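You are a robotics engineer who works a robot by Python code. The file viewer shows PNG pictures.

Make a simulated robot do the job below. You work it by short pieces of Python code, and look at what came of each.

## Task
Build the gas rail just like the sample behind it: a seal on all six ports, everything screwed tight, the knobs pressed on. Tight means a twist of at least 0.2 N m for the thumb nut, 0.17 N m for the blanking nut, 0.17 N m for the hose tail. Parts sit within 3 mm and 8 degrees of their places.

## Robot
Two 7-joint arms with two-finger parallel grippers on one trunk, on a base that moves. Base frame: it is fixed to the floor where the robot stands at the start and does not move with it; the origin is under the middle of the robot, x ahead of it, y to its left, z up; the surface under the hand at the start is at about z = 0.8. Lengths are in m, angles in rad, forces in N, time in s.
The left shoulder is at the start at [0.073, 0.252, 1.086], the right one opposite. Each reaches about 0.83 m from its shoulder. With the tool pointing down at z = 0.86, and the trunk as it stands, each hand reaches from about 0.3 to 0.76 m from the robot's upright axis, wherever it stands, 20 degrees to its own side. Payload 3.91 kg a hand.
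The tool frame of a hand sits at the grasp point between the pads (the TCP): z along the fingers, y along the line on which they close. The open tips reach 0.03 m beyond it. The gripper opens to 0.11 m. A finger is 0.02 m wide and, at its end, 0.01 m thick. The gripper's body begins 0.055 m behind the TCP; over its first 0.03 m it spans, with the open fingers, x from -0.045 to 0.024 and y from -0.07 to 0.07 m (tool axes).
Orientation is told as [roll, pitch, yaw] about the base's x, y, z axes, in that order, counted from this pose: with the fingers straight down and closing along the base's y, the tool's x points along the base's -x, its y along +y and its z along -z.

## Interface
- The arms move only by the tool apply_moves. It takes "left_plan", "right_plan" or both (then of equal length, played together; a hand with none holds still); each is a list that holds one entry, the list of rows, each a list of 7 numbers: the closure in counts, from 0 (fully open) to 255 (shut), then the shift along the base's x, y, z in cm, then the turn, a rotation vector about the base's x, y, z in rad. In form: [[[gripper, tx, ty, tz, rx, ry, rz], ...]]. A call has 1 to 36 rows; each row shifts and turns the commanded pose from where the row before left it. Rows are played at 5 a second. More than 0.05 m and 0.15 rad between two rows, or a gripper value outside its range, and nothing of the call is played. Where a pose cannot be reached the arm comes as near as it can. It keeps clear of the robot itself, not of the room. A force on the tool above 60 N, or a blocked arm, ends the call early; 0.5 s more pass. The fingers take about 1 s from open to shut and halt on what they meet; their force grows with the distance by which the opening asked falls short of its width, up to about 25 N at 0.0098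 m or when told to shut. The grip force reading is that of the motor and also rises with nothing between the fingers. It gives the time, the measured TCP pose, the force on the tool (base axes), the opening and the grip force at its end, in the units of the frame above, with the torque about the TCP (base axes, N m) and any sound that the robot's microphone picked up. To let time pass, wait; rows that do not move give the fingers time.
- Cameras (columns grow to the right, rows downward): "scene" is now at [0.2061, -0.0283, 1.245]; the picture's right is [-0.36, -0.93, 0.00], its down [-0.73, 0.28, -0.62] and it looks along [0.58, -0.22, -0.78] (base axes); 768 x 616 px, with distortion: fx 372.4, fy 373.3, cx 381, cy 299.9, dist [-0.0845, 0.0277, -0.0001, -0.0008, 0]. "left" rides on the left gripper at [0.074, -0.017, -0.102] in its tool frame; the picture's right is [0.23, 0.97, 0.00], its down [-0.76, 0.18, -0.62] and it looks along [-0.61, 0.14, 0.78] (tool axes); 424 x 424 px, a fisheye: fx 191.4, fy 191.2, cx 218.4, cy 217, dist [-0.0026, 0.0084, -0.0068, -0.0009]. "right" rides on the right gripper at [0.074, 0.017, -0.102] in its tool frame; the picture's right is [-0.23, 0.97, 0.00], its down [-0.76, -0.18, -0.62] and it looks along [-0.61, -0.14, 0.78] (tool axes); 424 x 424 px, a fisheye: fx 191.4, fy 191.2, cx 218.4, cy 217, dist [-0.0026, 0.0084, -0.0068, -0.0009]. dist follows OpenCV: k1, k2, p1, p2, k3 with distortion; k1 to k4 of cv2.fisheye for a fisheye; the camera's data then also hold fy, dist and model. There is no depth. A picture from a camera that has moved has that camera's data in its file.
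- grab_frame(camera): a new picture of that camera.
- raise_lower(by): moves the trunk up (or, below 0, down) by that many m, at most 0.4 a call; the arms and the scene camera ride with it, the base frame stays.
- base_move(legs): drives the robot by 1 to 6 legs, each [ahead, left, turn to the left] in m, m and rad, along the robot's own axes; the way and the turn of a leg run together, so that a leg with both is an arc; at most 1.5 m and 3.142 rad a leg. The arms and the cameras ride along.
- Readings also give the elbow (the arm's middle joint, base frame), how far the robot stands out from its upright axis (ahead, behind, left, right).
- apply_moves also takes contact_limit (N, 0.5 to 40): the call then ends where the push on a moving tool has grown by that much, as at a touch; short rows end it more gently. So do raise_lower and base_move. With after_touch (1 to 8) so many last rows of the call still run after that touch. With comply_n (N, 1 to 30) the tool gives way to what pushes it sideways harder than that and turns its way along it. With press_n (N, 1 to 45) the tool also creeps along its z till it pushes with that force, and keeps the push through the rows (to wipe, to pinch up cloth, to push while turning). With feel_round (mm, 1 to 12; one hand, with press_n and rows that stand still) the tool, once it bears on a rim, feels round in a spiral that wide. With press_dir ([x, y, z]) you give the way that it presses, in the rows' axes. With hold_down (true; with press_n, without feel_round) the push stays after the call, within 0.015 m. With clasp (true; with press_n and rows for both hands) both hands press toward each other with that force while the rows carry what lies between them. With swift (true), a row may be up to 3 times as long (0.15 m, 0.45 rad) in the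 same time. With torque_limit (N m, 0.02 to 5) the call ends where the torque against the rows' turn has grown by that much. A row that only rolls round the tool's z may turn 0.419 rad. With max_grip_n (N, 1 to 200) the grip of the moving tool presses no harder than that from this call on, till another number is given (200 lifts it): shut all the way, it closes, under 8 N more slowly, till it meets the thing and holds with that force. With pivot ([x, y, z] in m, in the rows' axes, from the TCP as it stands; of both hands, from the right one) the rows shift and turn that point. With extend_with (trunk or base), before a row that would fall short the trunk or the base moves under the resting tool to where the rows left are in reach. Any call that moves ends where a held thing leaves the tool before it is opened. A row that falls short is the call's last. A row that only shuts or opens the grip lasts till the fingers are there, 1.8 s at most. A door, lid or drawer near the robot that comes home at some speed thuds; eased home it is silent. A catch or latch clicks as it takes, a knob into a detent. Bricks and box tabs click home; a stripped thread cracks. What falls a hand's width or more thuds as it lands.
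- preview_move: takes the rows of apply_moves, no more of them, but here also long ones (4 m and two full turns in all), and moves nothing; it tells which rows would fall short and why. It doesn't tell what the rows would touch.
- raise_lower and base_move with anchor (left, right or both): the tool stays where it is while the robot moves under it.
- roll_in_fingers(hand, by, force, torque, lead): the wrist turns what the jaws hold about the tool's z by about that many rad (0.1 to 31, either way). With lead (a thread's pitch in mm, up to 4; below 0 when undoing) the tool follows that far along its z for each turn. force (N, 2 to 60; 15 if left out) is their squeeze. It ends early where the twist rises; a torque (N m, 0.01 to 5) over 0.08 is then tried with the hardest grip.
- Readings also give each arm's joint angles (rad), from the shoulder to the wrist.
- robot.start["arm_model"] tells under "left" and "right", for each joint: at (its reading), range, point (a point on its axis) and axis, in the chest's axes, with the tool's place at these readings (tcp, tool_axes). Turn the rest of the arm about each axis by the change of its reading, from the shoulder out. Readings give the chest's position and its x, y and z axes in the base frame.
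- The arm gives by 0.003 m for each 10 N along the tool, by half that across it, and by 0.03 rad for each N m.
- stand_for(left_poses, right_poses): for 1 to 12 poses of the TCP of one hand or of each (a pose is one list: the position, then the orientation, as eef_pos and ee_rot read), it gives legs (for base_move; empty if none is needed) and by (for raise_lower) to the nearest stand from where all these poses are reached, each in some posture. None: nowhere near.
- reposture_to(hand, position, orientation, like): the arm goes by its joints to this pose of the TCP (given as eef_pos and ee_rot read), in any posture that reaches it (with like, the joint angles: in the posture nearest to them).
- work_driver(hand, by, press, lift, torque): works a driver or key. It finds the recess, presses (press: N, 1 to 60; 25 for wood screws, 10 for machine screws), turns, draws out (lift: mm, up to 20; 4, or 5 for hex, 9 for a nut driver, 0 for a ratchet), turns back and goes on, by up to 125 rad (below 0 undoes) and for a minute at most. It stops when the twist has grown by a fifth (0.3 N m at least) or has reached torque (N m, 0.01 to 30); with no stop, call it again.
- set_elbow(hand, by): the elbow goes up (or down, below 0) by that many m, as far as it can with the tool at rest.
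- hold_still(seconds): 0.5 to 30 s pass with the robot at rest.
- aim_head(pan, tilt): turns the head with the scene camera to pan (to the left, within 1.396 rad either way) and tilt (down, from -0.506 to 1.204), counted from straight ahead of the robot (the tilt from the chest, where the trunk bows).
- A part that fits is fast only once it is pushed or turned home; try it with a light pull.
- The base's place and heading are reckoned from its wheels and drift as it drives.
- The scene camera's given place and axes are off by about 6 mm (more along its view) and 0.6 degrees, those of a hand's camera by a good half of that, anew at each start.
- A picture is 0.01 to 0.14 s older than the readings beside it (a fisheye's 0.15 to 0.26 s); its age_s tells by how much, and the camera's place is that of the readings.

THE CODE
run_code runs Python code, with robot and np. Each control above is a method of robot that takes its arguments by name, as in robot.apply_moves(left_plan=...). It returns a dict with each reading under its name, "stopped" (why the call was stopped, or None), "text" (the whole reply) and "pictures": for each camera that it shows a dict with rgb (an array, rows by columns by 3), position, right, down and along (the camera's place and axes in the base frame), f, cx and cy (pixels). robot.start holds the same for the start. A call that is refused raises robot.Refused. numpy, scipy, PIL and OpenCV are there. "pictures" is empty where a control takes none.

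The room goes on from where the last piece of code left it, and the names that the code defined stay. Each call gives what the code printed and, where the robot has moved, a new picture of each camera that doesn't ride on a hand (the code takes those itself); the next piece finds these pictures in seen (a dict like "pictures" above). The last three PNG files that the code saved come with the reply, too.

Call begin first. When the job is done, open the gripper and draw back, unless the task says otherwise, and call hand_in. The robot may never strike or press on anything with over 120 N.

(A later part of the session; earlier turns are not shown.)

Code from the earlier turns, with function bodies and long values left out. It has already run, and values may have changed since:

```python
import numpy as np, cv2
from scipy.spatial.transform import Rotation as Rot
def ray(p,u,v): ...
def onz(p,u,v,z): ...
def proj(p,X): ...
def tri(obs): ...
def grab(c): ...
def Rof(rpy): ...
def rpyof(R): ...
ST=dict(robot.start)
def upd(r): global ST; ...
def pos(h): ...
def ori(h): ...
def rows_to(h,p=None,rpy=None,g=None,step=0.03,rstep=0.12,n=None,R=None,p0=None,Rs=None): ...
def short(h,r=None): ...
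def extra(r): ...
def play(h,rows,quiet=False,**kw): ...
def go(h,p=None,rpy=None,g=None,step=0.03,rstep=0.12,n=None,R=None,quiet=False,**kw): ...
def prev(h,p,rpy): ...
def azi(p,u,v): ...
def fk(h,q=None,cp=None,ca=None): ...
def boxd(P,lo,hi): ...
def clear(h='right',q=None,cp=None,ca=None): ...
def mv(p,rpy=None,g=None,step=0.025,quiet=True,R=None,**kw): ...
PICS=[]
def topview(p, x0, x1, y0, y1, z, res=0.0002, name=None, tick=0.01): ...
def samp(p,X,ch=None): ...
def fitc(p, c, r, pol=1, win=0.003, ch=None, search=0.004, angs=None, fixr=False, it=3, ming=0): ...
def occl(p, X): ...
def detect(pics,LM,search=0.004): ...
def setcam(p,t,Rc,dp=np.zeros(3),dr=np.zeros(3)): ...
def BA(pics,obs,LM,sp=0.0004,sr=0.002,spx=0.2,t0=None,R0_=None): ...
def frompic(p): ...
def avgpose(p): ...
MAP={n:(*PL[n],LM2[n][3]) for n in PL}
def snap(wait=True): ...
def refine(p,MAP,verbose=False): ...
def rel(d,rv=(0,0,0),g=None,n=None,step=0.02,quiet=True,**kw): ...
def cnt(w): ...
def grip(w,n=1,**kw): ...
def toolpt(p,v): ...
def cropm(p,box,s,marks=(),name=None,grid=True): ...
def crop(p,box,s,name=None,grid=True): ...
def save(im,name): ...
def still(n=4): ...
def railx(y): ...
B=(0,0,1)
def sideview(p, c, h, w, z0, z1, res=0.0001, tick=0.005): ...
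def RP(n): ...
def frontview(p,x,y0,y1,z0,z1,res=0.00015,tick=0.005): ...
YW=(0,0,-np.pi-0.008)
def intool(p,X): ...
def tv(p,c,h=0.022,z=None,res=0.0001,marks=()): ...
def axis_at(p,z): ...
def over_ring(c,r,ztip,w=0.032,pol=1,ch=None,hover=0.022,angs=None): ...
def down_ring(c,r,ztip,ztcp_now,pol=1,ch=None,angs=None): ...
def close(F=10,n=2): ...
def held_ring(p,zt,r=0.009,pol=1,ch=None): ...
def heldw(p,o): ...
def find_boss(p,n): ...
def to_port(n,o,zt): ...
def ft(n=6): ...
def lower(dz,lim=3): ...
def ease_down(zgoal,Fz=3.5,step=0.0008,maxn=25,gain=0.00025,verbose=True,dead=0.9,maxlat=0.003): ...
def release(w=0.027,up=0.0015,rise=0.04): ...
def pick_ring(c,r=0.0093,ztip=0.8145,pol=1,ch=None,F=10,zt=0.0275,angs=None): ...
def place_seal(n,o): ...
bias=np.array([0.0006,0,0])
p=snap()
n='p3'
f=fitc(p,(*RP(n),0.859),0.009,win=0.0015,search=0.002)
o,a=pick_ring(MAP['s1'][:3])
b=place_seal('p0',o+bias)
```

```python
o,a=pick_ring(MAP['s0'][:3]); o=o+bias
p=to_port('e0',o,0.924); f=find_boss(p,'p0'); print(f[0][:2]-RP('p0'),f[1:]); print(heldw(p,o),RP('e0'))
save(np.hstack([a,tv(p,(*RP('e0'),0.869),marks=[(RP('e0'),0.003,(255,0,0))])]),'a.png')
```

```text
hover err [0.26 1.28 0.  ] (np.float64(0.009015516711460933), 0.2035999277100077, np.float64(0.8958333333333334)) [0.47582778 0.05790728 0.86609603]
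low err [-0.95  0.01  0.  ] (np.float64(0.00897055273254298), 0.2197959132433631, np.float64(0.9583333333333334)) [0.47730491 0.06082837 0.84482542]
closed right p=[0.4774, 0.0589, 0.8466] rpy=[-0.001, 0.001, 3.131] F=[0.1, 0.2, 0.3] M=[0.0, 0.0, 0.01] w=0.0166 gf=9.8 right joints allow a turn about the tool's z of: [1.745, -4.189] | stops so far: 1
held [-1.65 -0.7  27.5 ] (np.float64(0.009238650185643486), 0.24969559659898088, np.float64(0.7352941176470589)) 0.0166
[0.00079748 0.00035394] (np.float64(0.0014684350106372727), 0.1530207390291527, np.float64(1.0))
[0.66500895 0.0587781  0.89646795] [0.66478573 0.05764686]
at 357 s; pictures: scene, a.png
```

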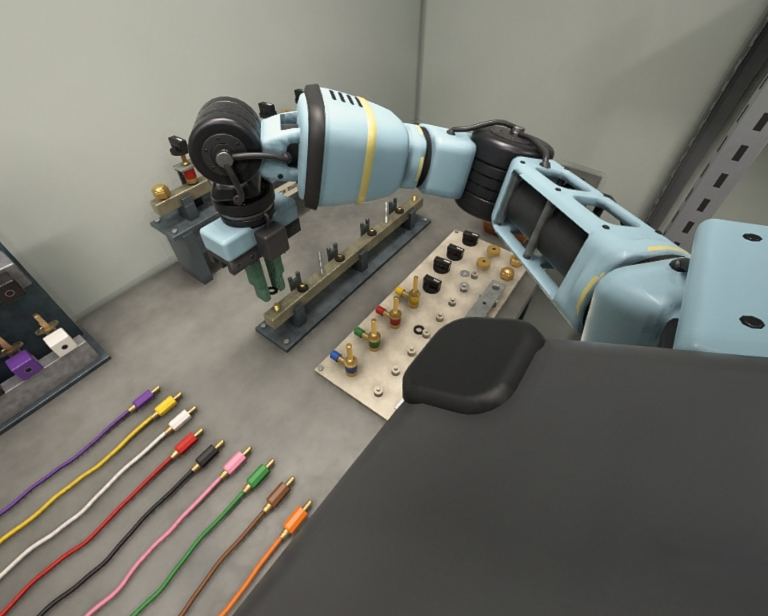

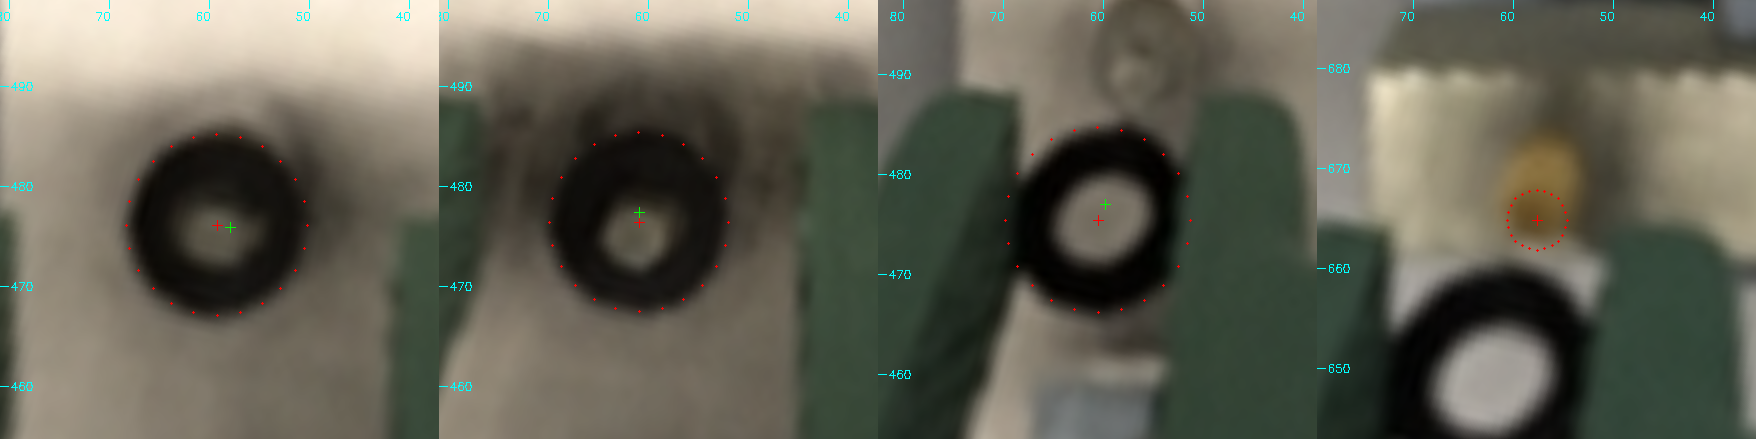

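```python
rel((0,0,0.03)); c=np.array(MAP['s0'][:3]); xy=c[:2]+np.array([0.001,0])
mv((*xy,0.95),YW); mv((*xy,0.872),YW); p=snap()
i0=tv(p,(c[0],c[1],0.8155),marks=[(c,0.006,(255,0,0))])
d=c-heldw(p,o); print(d); rel((d[0],d[1],0.854-p['tcp'][2]),step=0.006)
lower(0.0095,2.5); p=snap(); print(p['tcp'])
save(np.hstack([i0,tv(p,c,marks=[(c,0.009,(255,0,0))])]),'a.png')
```

```text
[ 0.00027102 -0.00111474 -0.02635593]
lower [0.4779 0.0575 0.845 ] free [-1.0, 0.5, 0.2]  
[0.47752601 0.05765911 0.84521151]
at 366 s; pictures: scene, a.png
```

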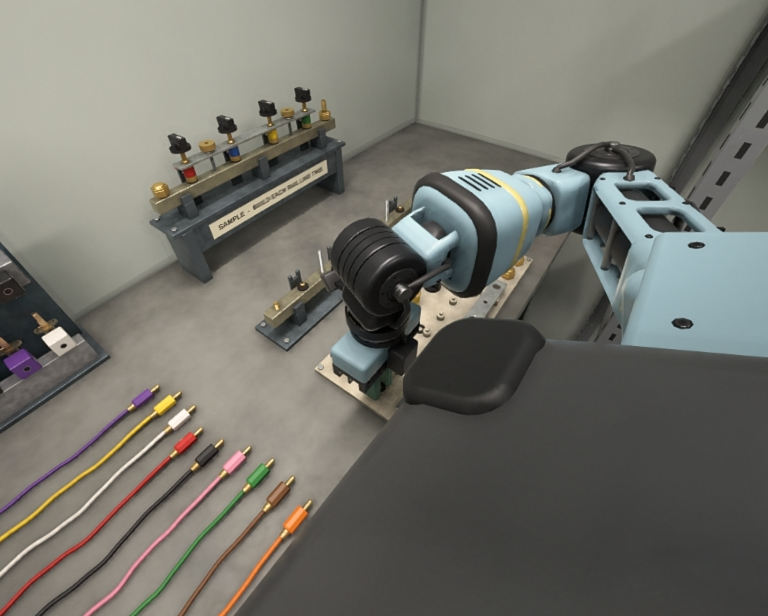

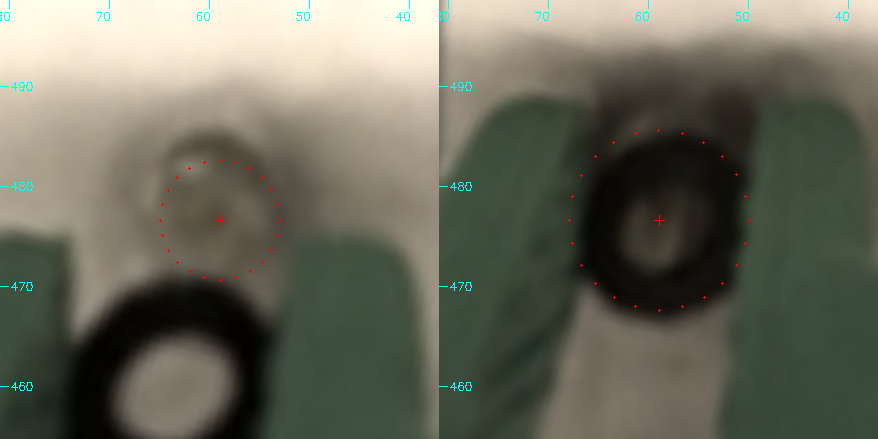

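```python
lower(0.001,2); grip(0.03,3); rel((0,0,-0.001))
p=snap(); f=fitc(p,c,0.0092,win=0.0015,search=0.003); d=f[0]-axis_at(p,c[2]); print(d,f[1:],p['tcp'])
i0=tv(p,c,marks=[(f[0],f[1],(255,0,0)),(axis_at(p,c[2]),0,(0,255,0))])
rel((d[0],d[1],0.8432-p['tcp'][2])); p=snap(); f=fitc(p,c,0.0092,win=0.0015,search=0.003); d=f[0]-axis_at(p,c[2]); print(d,f[1:],p['tcp'])
close(10); zg=snap(False)['tcp'][2]; rel((0,0,0.03),step=0.005)
p=snap(); zt=zg-0.817; f=held_ring(p,zt); o=intool(p,f[0]); print('held',(o*1000).round(2),f[1:],p['w'])
save(np.hstack([i0,tv(p,f[0],marks=[(f[0],f[1],(255,0,0)),(axis_at(p,f[0][2]),0,(0,255,0))])]),'a.png')
```

```text
lower [0.4779 0.0575 0.8445] touch [0.4, 0.5, 1.3]  
[-0.00095986  0.00051504  0.        ] (np.float64(0.009066163361709739), 0.18463404540152425, np.float64(0.8541666666666666)) [0.47744903 0.0580847  0.84395804]
[0.00047861 0.00023487 0.        ] (np.float64(0.00909396517692313), 0.19292576702199302, np.float64(0.9583333333333334)) [0.47722983 0.05827957 0.84309897]
closed right p=[0.477, 0.0579, 0.8437] rpy=[-0.003, 0.002, 3.133] F=[-0.5, 0.5, -0.4] M=[-0.01, 0.0, 0.03] w=0.0164 gf=10.0 right joints allow a turn about the tool's z of: [1.745, -4.189] | stops so far: 1
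held [-0.37 -0.28 26.15] (np.float64(0.009249176571170394), 0.1483936509533648, np.float64(1.0)) 0.0164
at 374 s; pictures: scene, a.png
```

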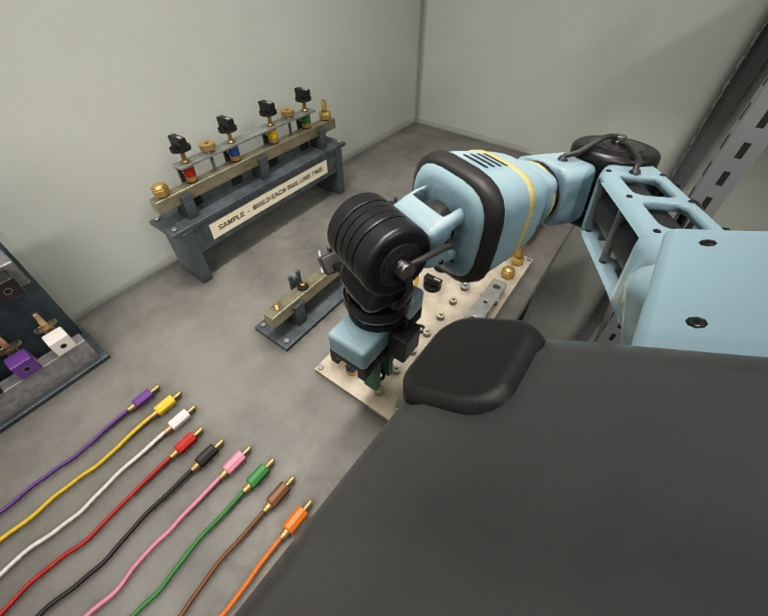

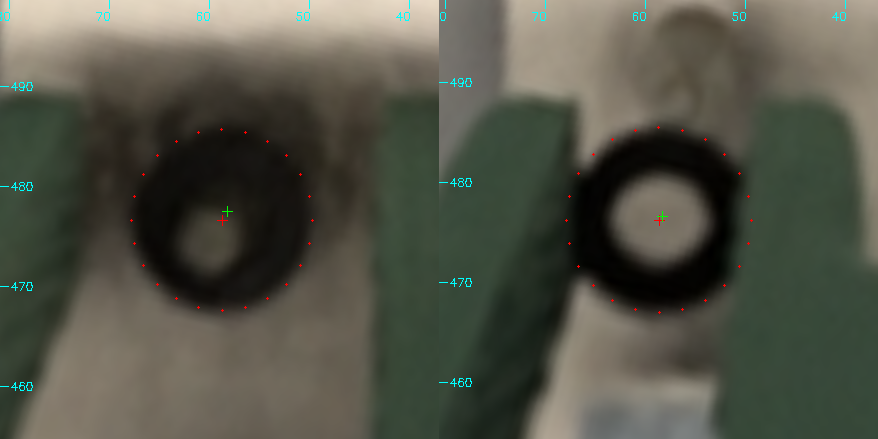

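```python
def place_end(n,nb,o):
    p=to_port(n,o,0.922); 
    for zt in(0.8745,None):
        f=find_boss(p,nb); e=f[0][:2]-RP(nb); print('landmark',(e*1000).round(2),f[1:])
        if np.linalg.norm(e)>0.002 or f[3]<0.8: e=e*0
        Y=heldw(p,o); d=RP(n)+e*np.array([0.9,0.6])-Y[:2]; print('d',(d*1000).round(2),Y[2])
        if zt: 
            i0=tv(p,(*RP(n),0.869),marks=[(RP(n)+e,0.003,(255,0,0))]); rel((d[0],d[1],zt-Y[2]),step=0.008); p=snap()
        else: rel((d[0]*0.8,d[1]*0.8,0))
    r=lower(p['tcp'][2]-0.889,2.5)
    ok=ease_down(0.885,Fz=2.5); z=pos('right')[2]
    p=snap(False); i1=tv(p,(*RP(n),0.862),marks=[(heldw(p,o),0.009,(0,255,0)),(RP(n),0.004,(255,0,0))])
    if not ok or z>0.891: print('NOT DOWN'); return np.hstack([i0,i1,i1])
    release(); p=snap(); f=fitc(p,(*RP(n),0.859),0.009,win=0.0015,search=0.002); print('placed',((f[0][:2]-RP(n))*1000).round(2))
    return np.hstack([i0,i1,tv(p,(*RP(n),0.859),marks=[(f[0],f[1],(0,255,0)),(RP(n),0.004,(255,0,0))])])
save(place_end('e0','p0',o+bias*0.5),'a.png')
```

```text
landmark [0.77 0.84] (np.float64(0.0016489309779442623), 0.09790400467044472, np.float64(1.0))
d [1.87 1.28] 0.894534661223319
landmark [1.96 0.58] (np.float64(0.0015694767270054571), 0.11494046668882764, np.float64(1.0))
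d [-0.72  0.53] 0.8741443825605895
lower [0.664  0.0575 0.8892] free [0.1, -0.4, -0.6]  
  [0.6638 0.059  0.889 ] [-0.1 -1.1  0.1] [-0.02, 0.01, 0.0]
  [0.664  0.0575 0.8868] [1.1 0.1 0.4] [-0.03, 0.01, -0.01]
  [0.664  0.0575 0.8868] [ 0.  -0.1  0.7] [0.0, -0.05, 0.0]
  [0.664  0.0575 0.8868] [0.7 0.5 2.6] [-0.04, 0.04, 0.0]
placed [2.12 0.83]
at 391 s; pictures: scene, a.png
```

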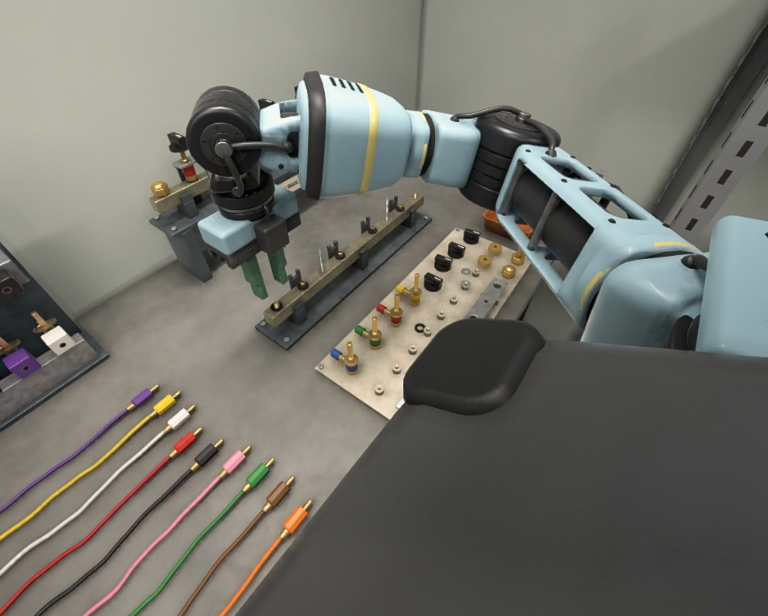

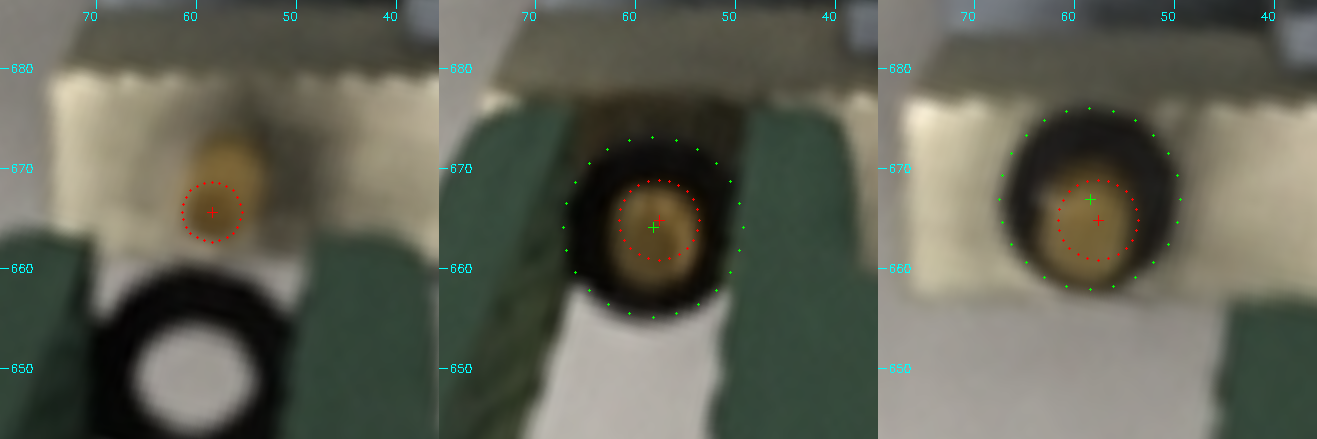

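```python
def pick_flat(c,r,pol=1,ch=None,F=10,th=0.003,angs=None,w=0.03):
    c=np.array(c,float)
    p,i0=over_ring(c,r,0.8075,pol=pol,ch=ch,angs=angs,w=w,hover=0.026)
    rel((0,0,0.8415-p['tcp'][2]),step=0.006)
    p=snap(); f=fitc(p,c,r,pol=pol,ch=ch,win=0.0015,search=0.003,angs=angs); d=f[0]-axis_at(p,c[2]); print('low err',(d*1000).round(2),f[1:],p['tcp'])
    assert np.linalg.norm(d)<0.0025
    rv=Rot.from_matrix(Rof(YW)@p['R'].T).as_rotvec()
    rel((d[0],d[1],0),rv=rv*0.5); lower(0.008,2.5)
    for k in range(6):
        Fz=ft()[0][2]; print('  Fz',Fz)
        if Fz>0.9: break
        rel((0,0,-0.0003))
    p=snap(False); f=fitc(p,c,r,pol=pol,ch=ch,win=0.0015,search=0.003,angs=angs); d=f[0]-axis_at(p,c[2]); print('touch err',(d*1000).round(2),f[1:],p['tcp'])
    i1=tv(p,c,marks=[(f[0],f[1],(255,0,0)),(axis_at(p,c[2]),0,(0,255,0))])
    close(F); rel((0,0,0.004),n=4)
    p=snap(); i2=tv(p,toolpt(p,(0,0,0.03-th/2))[0])
    rel((0,0,0.026),step=0.006)
    p=snap(); f=held_ring(p,0.03-th/2,pol=pol,ch=ch); o=intool(p,f[0]); print('held',(o*1000).round(2),f[1:],p['w'])
    return o,np.hstack([i0,i1,i2,tv(p,f[0],marks=[(f[0],f[1],(255,0,0)),(axis_at(p,f[0][2]),0,(0,255,0))])])
o,a=pick_flat(MAP['s3'][:3],0.0091); save(a,'a.png')
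```

```text
hover err [-0.19  2.05  0.  ] (np.float64(0.008979526846197386), 0.17718494332076712, np.float64(0.9583333333333334)) [ 0.49029198 -0.07032274  0.86339828]
low err [-0.66 -0.72  0.  ] (np.float64(0.009112969438625705), 0.21210046409915423, np.float64(1.0)) [ 0.49053001 -0.06776701  0.84238179]
lower [ 0.4908 -0.0698  0.8374] touch [-0.8, -0.1, -0.2]  
  Fz 0.0
  Fz 0.0
  Fz -0.4
  Fz -0.4
  Fz 2.0
touch err [-0.42  0.5   0.  ] (np.float64(0.009147272715844592), 0.1893432642215128, np.float64(0.9791666666666666)) [ 0.4906605  -0.06965469  0.83768514]
closed right p=[0.4905, -0.0702, 0.8373] rpy=[-0.001, 0.006, 3.133] F=[0.0, 0.2, 2.7] M=[-0.01, 0.01, -0.01] w=0.0169 gf=8.8 right joints allow a turn about the tool's z of: [2.269, -3.665] | stops so far: 1
held [ 0.7  -0.07 28.5 ] (np.float64(0.009017184303049866), 0.1544448768484274, np.float64(1.0)) 0.0169
at 414 s; pictures: scene, a.png
```

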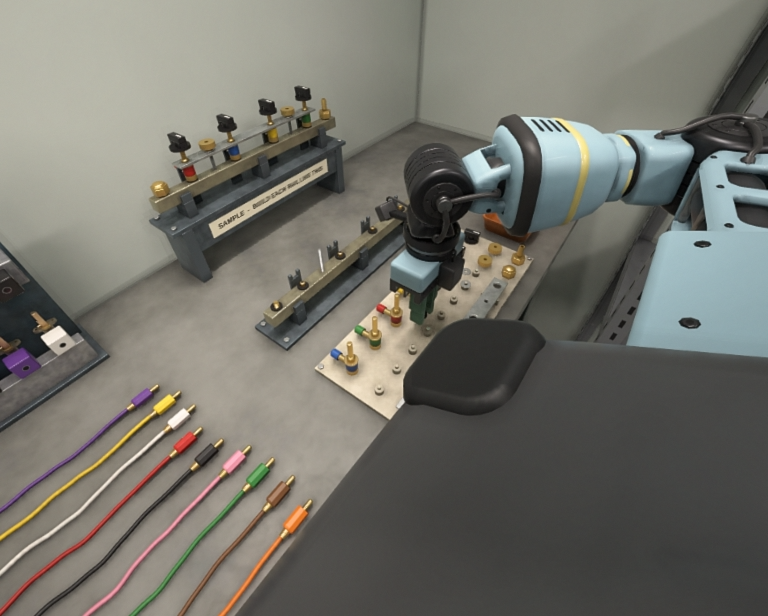

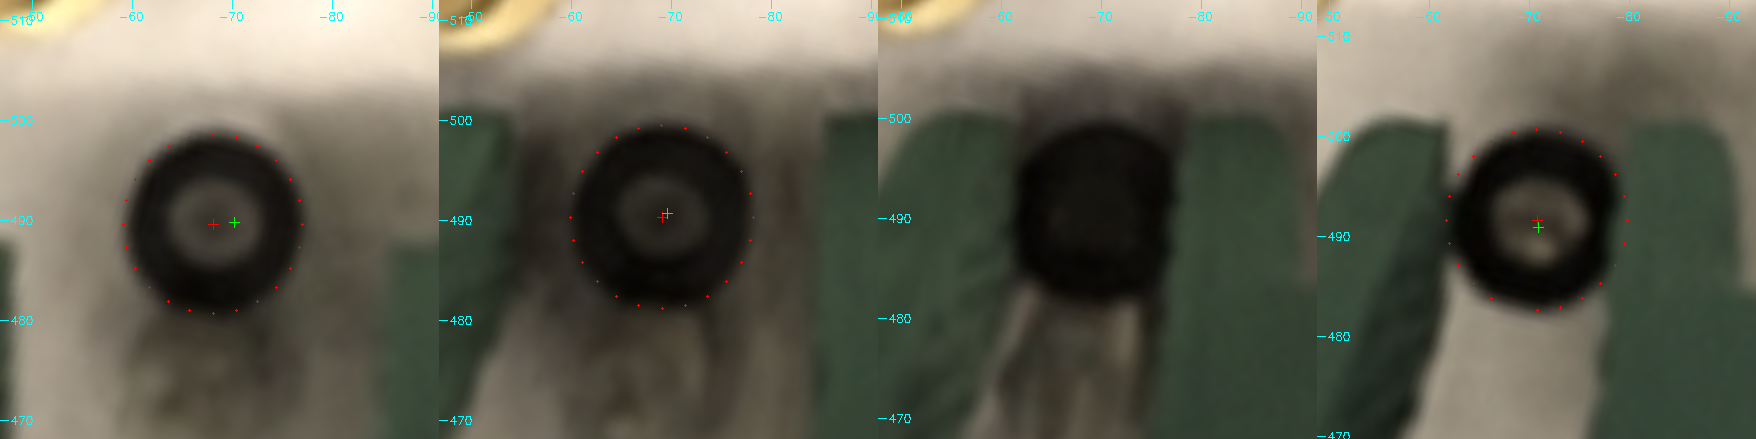

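```python
save(place_end('e1','p3',o),'a.png')
```

```text
landmark [ 1.81 -1.13] (np.float64(0.0012924020949664024), 0.12548213825915797, np.float64(1.0))
d [ 0.17 -0.56] 0.8910754647568543
landmark [ 0.69 -0.24] (np.float64(0.0012588705463343738), 0.1654437870269944, np.float64(0.9166666666666666))
d [ 0.92 -0.03] 0.8759082083094929
lower [ 0.6623 -0.3224  0.8956] touch [0.1, 0.6, -0.6]  
  [ 0.6624 -0.3225  0.8953] [-2.   1.5  1.5] [0.06, 0.06, -0.01]
  [ 0.6623 -0.3224  0.8952] [0.7 0.4 0.1] [-0.02, 0.01, 0.02]
  [ 0.6618 -0.3231  0.8947] [-1.3  2.4  1.7] [0.08, 0.04, 0.04]
  [ 0.6606 -0.3227  0.8947] [ 0.3 -0.1  0.4] [0.01, 0.02, -0.01]
  [ 0.6609 -0.3219  0.8939] [-0.2 -0.3 -0.4] [0.01, 0.02, 0.02]
  [ 0.6614 -0.3224  0.8923] [ 0.3 -0.3 -0.1] [0.0, -0.02, 0.01]
  [ 0.6615 -0.3224  0.8924] [0.3 1.  0.7] [-0.02, -0.01, 0.03]
  [ 0.6611 -0.3224  0.8911] [-0.2  0.2 -0.9] [0.01, 0.0, 0.01]
  [ 0.6615 -0.3215  0.8903] [ 0.4 -0.3  0. ] [-0.01, 0.0, -0.01]
  [ 0.6615 -0.3216  0.8904] [-0.2  0.1  0.2] [-0.01, 0.02, 0.01]
  [ 0.6615 -0.3226  0.8889] [-0.7  0.3  0.2] [0.01, 0.0, -0.02]
  [ 0.6615 -0.3225  0.8884] [-0.6 -0.4  1.2] [0.03, 0.02, -0.01]
  [ 0.661  -0.3206  0.8897] [ 1.6 -1.1  2.4] [-0.08, 0.02, 0.03]
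  [ 0.6614 -0.3208  0.8897] [-2.3  0.6  2.6] [-0.01, 0.11, -0.02]
  [ 0.6614 -0.3207  0.8897] [ 1.5 -0.3  4.7] [-0.02, -0.01, -0.01]
placed [0.13 0.28]
at 444 s; pictures: scene, a.png
```

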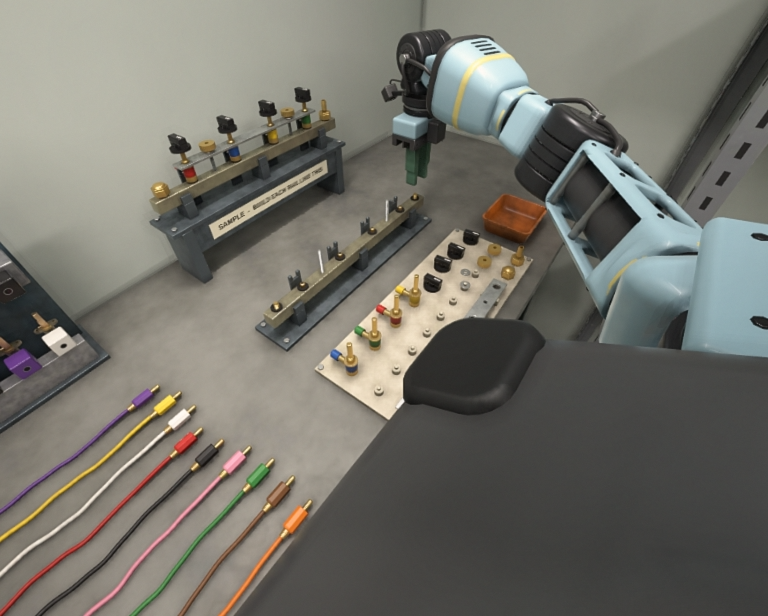

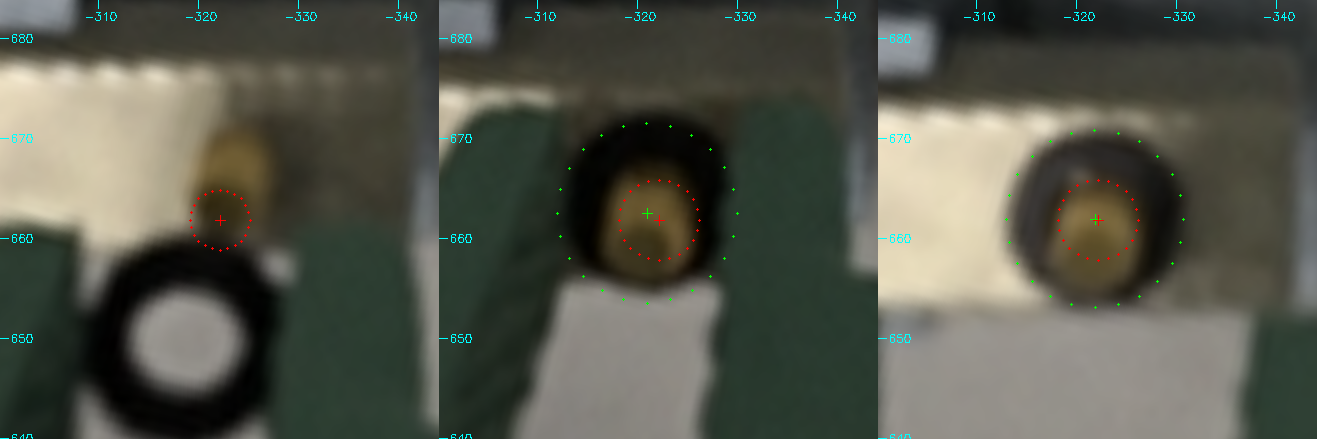

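```python
V0=dict(yellow=(0.526,-0.108),red=(0.527,-0.053),green=(0.527,0.003),blue=(0.528,0.058))
rel((0,0,0.03)); VT={}
for n,(x,y) in V0.items():
    mv((x-0.069,y+0.0155 if n!='blue' else y,0.95 if n=='yellow' else 0.915),YW); 
    if n=='yellow': mv((x-0.069,y+0.0155,0.915),YW)
    VT[n]=snap()
t=[tv(VT[n],(x+0.015,y,0.835),h=0.03,res=0.00015) for n,(x,y) in V0.items()]
s=[sideview(VT[m],V0[n],0,0.03,0.80,0.885,res=0.00015)[:,:399] for n,m in(('yellow','green'),('red','blue'),('green','yellow'),('blue','red'))]
save(np.vstack([np.hstack(t),np.hstack(s)]),'a.png')
```

```text
right hand out of reach, approached as far as the arm can: row 1 (row 1: joint 4 at its end (1 is at the shoulder); short by 0.01 m and 0.0 rad) | right joints allow a turn about the tool's z of: [1.745, -4.014] | stops so far: 1
at 455 s; pictures: scene, a.png
```

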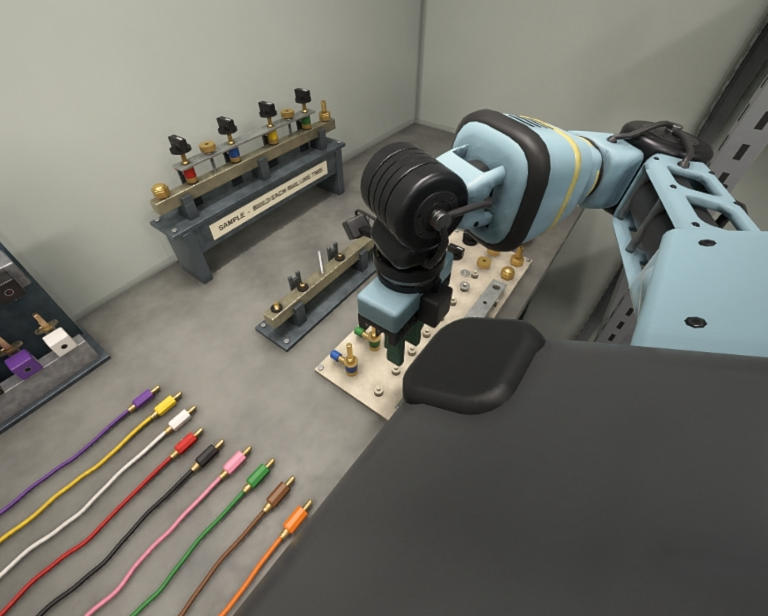

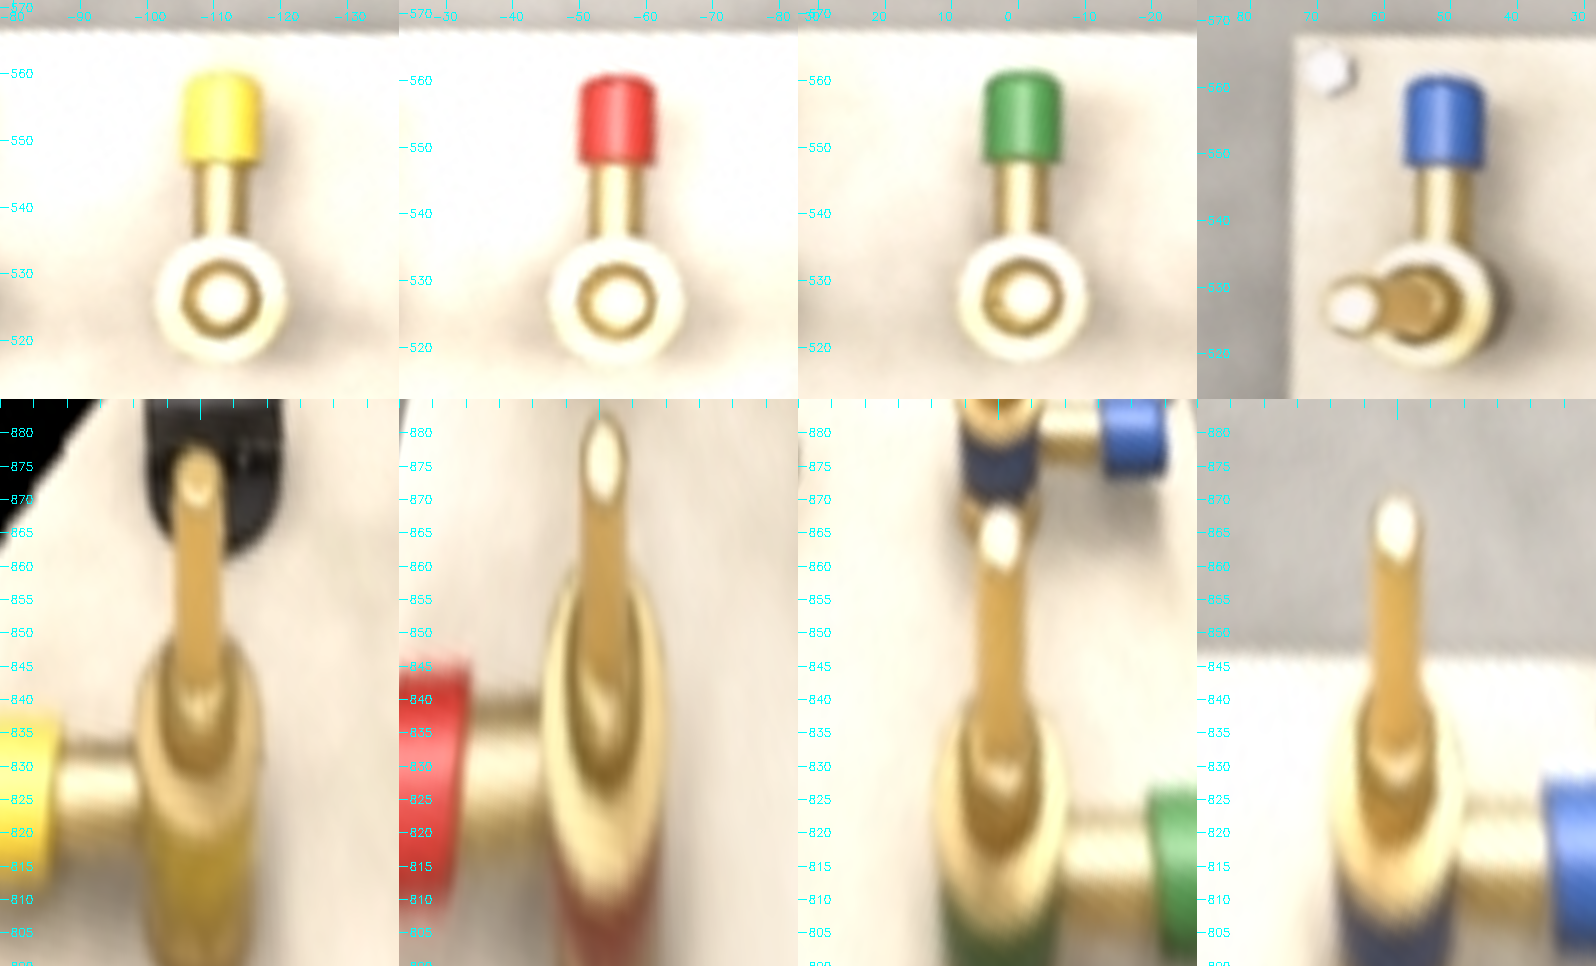

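```python
V0=dict(yellow=(0.5262,-0.111),red=(0.5265,-0.0555),green=(0.5272,-0.0005),blue=(0.5278,0.0545))
def blob(p,c,r,ch=(0,0,1),frac=0.5,pol=1):
    # centroid of the bright (pol=1) patch near c, on the plane z=c[2]
    c=np.array(c,float)
    for _ in range(3):
        g=np.arange(-r,r+1e-9,0.00015); X,Y=np.meshgrid(g,g); m=np.hypot(X,Y)<=r
        V,_uv=samp(p,np.stack([c[0]+X,c[1]+Y,np.full(X.shape,c[2])],-1),ch); V=V*pol
        th=np.percentile(V[m],10)*(1-frac)+V[m].max()*frac
        from scipy.ndimage import label
        L,n=label((V>th)&m); k=L[np.unravel_index(np.argmax(np.where(np.hypot(X,Y)<r*0.6,V,-1e9)),V.shape)]
        w=(L==k); c[0]+=X[w].mean(); c[1]+=Y[w].mean()
    return c,np.sqrt(w.sum()/np.pi)*0.00015
VP={}
for n in V0:
    obs=[]
    for m,p in VT.items():
        if 0.012<abs(p['position'][1]-V0[n][1])<0.12:
            c,r=blob(p,(*V0[n],0.870),0.0036); obs.append((p,*proj(p,c)[0]))
    f=fitc(VT[n],(*V0[n],0.838),0.006,pol=1,ch=B,win=0.0012,search=0.0015)
    if n!='blue': obs+= [(VT[n],*proj(VT[n],f[0])[0])]
    print(n,tri(obs),f[0],f[1])
mv((0.50,0.0,0.93),YW); mv((*V0['red'],0.93),YW,g=cnt(0.034)); p=snap(); print(p['tcp'])
mv((*V0['red'],0.88),YW,step=0.012); p=snap(); print(p['tcp'])
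save(np.hstack([tv(p,(*V0['red'],z),marks=[(V0['red'],r,(255,0,0)),(axis_at(p,z),0,(0,255,0))]) for z,r in((0.870,0.0035),(0.835,0.0095))]),'a.png')
```

```text
yellow (array([ 0.52638839, -0.11116123,  0.86744646]), [0.52, 0.43, 0.41]) [ 0.52613934 -0.11113327  0.838     ] 0.005883627448788177
red (array([ 0.52673123, -0.05556474,  0.87008244]), [0.21, 0.19, 0.45, 0.42]) [ 0.52681268 -0.05561639  0.838     ] 0.005829249502801751
green (array([ 5.27189910e-01, -4.20871644e-04,  8.69271552e-01]), [0.32, 0.43, 0.57, 0.36]) [ 5.27394306e-01 -6.36765459e-04  8.38000000e-01] 0.005950682384539947
blue (array([0.52766541, 0.05400265, 0.8714201 ]), [0.2, 0.19, 0.37]) [0.52743612 0.05400509 0.838     ] 0.006271914596106212
[ 0.52609339 -0.0531078   0.92807325]
[ 0.52527413 -0.05444495  0.88036445]
at 460 s; pictures: scene, a.png
```

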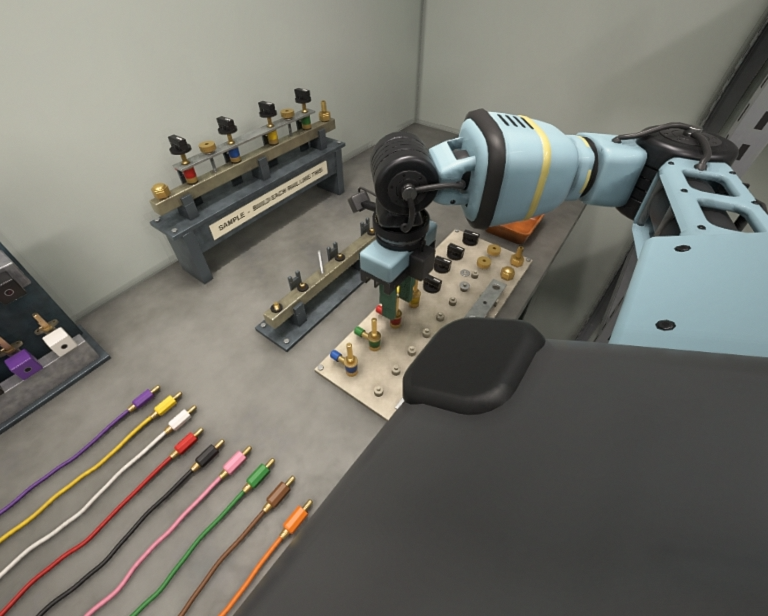

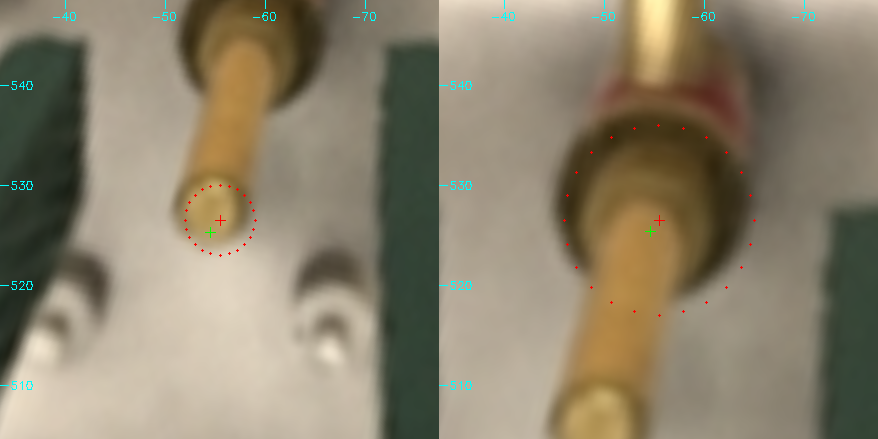

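```python
CH=(-1,0,1)   # low inside brass
ZS=0.8695
def find_stem(p,c,r=0.0034):
    d=np.array(c[:2])-p['position'][:2]; a0=np.arctan2(d[1],d[0])
    return fitc(p,c,r,pol=1,ch=CH,win=0.0012,search=0.0025,angs=a0+np.radians(np.arange(-100,101,8)),fixr=True)
def pick_valve(n,first=False):
    c=np.array([*V0[n],ZS])
    if not first:
        if pos('right')[2]<0.94: rel((0,0,0.95-pos('right')[2]))
        mv((*V0[n],0.95),YW,g=cnt(0.034)); mv((*V0[n],0.88),YW,step=0.015)
    p=snap(); f=find_stem(p,c); d=f[0]-axis_at(p,ZS); print('hover',(d*1000).round(2),f[2:]); assert np.linalg.norm(d)<0.004
    rel((d[0],d[1],0)); rel((0,0,0.849-p['tcp'][2]),step=0.006,contact_limit=3)
    p=snap(); f=find_stem(p,c); d=f[0]-axis_at(p,ZS); dm=c-axis_at(p,ZS); print('low',(d*1000).round(2),(dm*1000).round(2),f[2:],p['tcp']); assert np.linalg.norm(d)<0.003
    i0=tv(p,c,marks=[(f[0],f[1],(255,0,0)),(axis_at(p,ZS),0,(0,255,0))])
    d=(d+dm)/2; rel((d[0],d[1],0)); close(15); p=snap(False); zg=p['tcp'][2]
    rel((0,0,0.02),step=0.004,contact_limit=6); print(short('right')); rel((0,0,0.03))
    p=snap(); zt=zg-ZS; f=find_stem(p,toolpt(p,(0,0,zt))[0]); o=intool(p,f[0]); print('held stem',(o*1000).round(2),f[2:],p['w'])
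    i1=tv(p,f[0],marks=[(f[0],f[1],(255,0,0)),(axis_at(p,f[0][2]),0,(0,255,0))])
    cb=toolpt(p,(o[0],o[1],zt+0.0455))[0]
    i2=tv(p,cb+np.array([0.015,0,0]),marks=[(cb+np.array([x,y,0]),0,(255,0,0)) for x in(0.0225,0.037) for y in(-0.006,0.006)])
    return o,np.hstack([i0,i1,i2])
o,a=pick_valve('red',True); save(a,'a.png')
```

```text
hover [ 2.38 -0.12  0.  ] (0.25487942638395633, np.float64(0.9230769230769231))
low [2.38 0.13 0.  ] [-0.63  1.19  0.  ] (0.10147309801162512, np.float64(0.6923076923076923)) [ 0.52720276 -0.05674884  0.84832638]
closed right p=[0.5295, -0.0565, 0.8487] rpy=[0.005, 0.003, 3.133] F=[-0.9, 0.0, -0.9] M=[0.02, -0.02, 0.01] w=0.0193 gf=14.7 right joints allow a turn about the tool's z of: [2.269, -3.665] | stops so far: 1
right p=[0.529, -0.0554, 0.87] rpy=[0.005, 0.003, 3.133] F=[-0.4, -0.4, -1.3] M=[0.03, 0.0, -0.03] w=0.0193 gf=14.3
held stem [ -2.72   0.69 -20.76] (0.226714737189802, np.float64(0.7307692307692307)) 0.0193
at 467 s; pictures: scene, a.png
```

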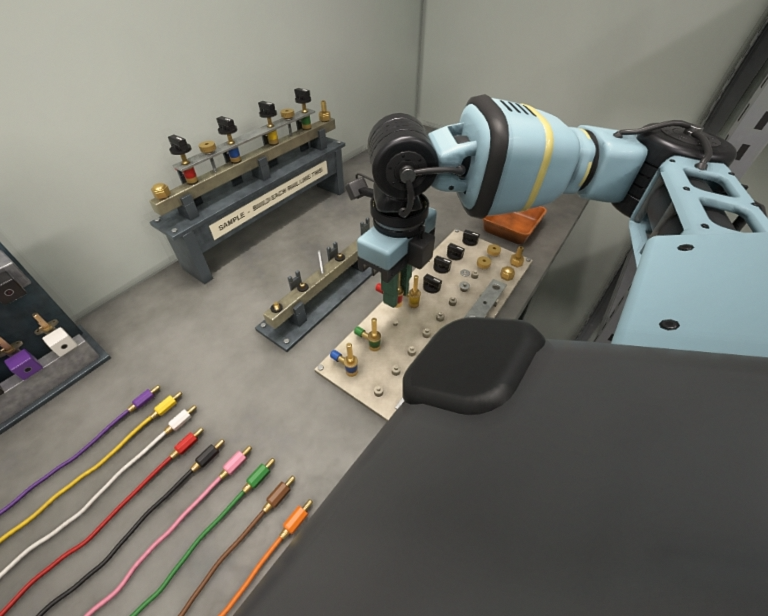

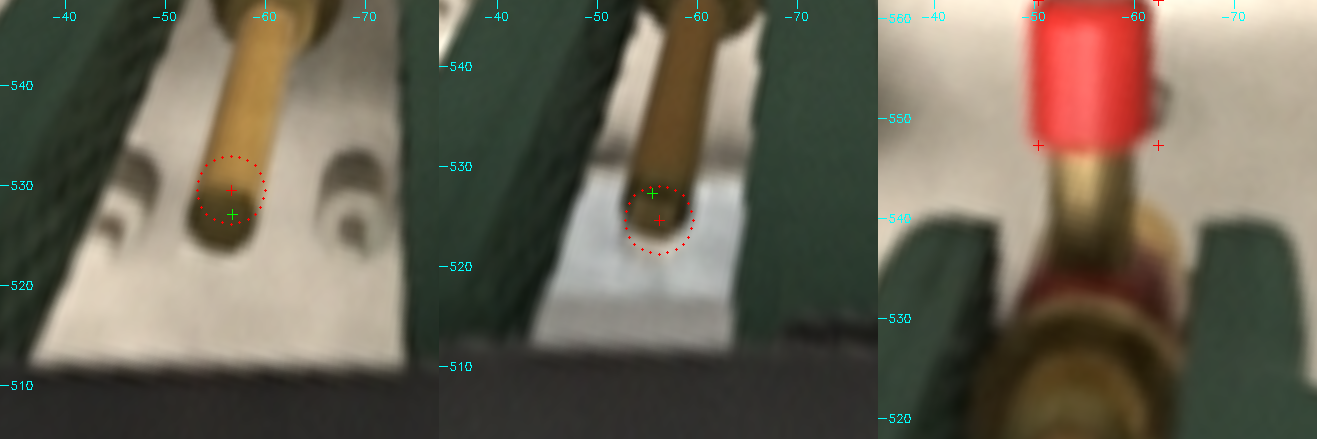

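```python
def find_stem(p,c,r=0.0033):
    d=np.array(c[:2])-p['position'][:2]; a0=np.arctan2(d[1],d[0])
    return fitc(p,c,r,pol=1,ch=(0,0.3,0.7),win=0.0012,search=0.0025,angs=a0+np.radians(np.arange(-90,91,8)),fixr=True)
p=PICS[-1]; zt=o[2]; f=find_stem(p,toolpt(p,(0,0,zt))[0]); os_=intool(p,f[0]); print(os_,f[2:])
i0=tv(p,f[0],marks=[(f[0],f[1],(255,0,0)),(axis_at(p,f[0][2]),0,(0,255,0))])
ov=np.array([os_[0],os_[1]*0.5,zt+0.062])
def landm(p,names):
    es=[]
    for nb in names:
        f=find_boss(p,nb)
        if f is None: continue
        e=f[0][:2]-RP(nb); print('  lm',nb,(e*1000).round(2),round(f[1]*1000,2),round(f[3],2))
        if np.linalg.norm(e)<0.003 and f[3]>0.8: es.append(e)
    return np.mean(es,0) if es else np.zeros(2)
rel((0,0,0.07)); xy=RP('p0')-(Rof(YW)@ov)[:2]
mv((xy[0],xy[1]+0.016,0.97),YW); mv((xy[0],xy[1]+0.016,0.935),YW); p=snap(); e=landm(p,['p0','p1']); print(heldw(p,ov))
save(np.hstack([i0,tv(p,(*RP('p0'),0.8675),marks=[(RP('p0'),0.002,(255,0,0))])]),'a.png'); crop(p,(120,110,340,250),5,'b.png');
```

```text
[-0.00145548  0.00028683 -0.02076526] (0.14521950979683665, np.float64(0.9565217391304348))
  lm p0 [0.08 0.29] 1.38 1.0
  lm p1 [-0.4   0.85] 1.61 0.79
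[0.66393512 0.01676035 0.89287212]
at 472 s; pictures: scene, a.png, b.png
```

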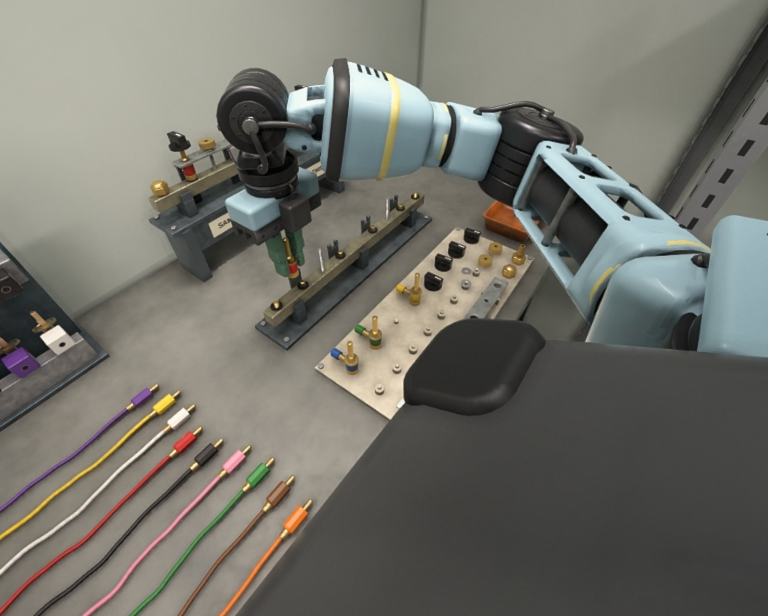

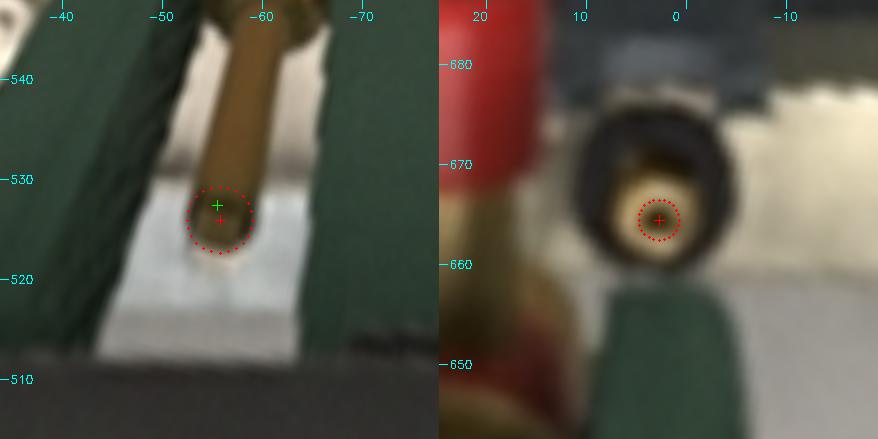

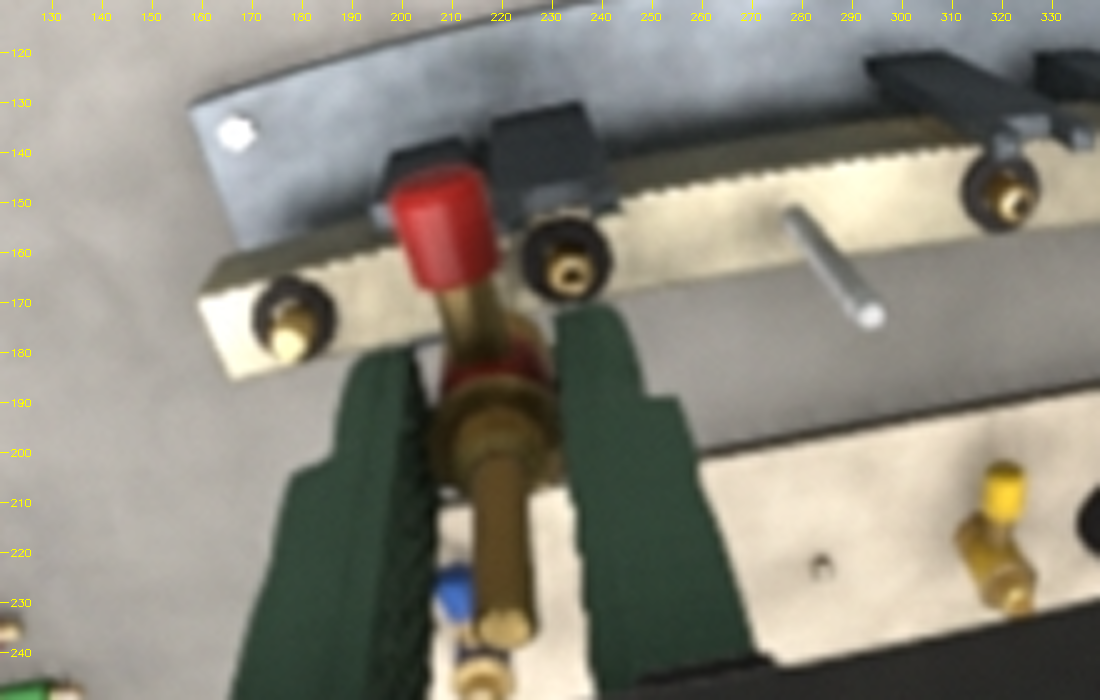

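```python
def seat_valve(n,ov,p,e,nbs):
    Y=heldw(p,ov); d=RP(n)+e-Y[:2]; rel((d[0],d[1],0)); rel((0,0,0.8725-Y[2]),step=0.005,contact_limit=3)
    p=snap(); e=landm(p,nbs); Y=heldw(p,ov); d=RP(n)+e*np.array([0.8,0.4])-Y[:2]; print('near',(d*1000).round(2),Y[2])
    rel((d[0]*0.6,d[1]*0.6,0))
    i0=tv(p,(*(RP(n)+[0.012,0]),0.884),marks=[(Y,0,(0,255,0))])
    lower(Y[2]-0.8615,2.5)
    ok=ease_down(0.856+ov[2],Fz=3); p=snap(False); zb=heldw(p,ov)[2]; print('bottom z',zb,ok)
    return zb,ok,np.hstack([i0,tv(p,(*(RP(n)+[0.012,0]),0.877))])
zb,ok,a=seat_valve('p0',ov,p,e,['p1']); save(a,'a.png')
```

```text
lm p1 [0.69 0.59] 1.8 1.0
near [-0.19 -0.25] 0.8720388110263124
lower [0.6666 0.0033 0.9057] touch [-0.7, -0.1, 0.7]  
  [0.6668 0.0034 0.9058] [ 0.3 -1.4  0.1] [-0.01, 0.03, -0.02]
  [0.6665 0.0035 0.9057] [ 1.5 -1.9  2.2] [-0.13, -0.03, 0.0]
  [0.6665 0.0031 0.9054] [ 0.5 -1.6  1.6] [-0.09, 0.01, 0.0]
  [0.6667 0.0036 0.9039] [ 0.3 -0.5 -1. ] [0.0, 0.0, 0.02]
  [0.6664 0.0037 0.9027] [-0.5  0.2 -0.4] [-0.03, 0.0, 0.02]
  [0.6668 0.0037 0.9023] [-0.1 -0.7  0.1] [-0.01, 0.01, -0.02]
  [0.6663 0.003  0.901 ] [-0.2  0.3 -0.8] [-0.04, 0.03, -0.03]
  [0.6663 0.003  0.901 ] [-0.2 -0.4  0.2] [-0.03, 0.01, -0.01]
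  [0.6662 0.0031 0.901 ] [-0.8 -0.4  1.6] [-0.02, 0.03, 0.01]
  [0.6662 0.0031 0.901 ] [-1.1 -0.4  4.6] [-0.02, -0.02, 0.02]
bottom z 0.8594443452759696 True
at 489 s; pictures: scene, a.png
```

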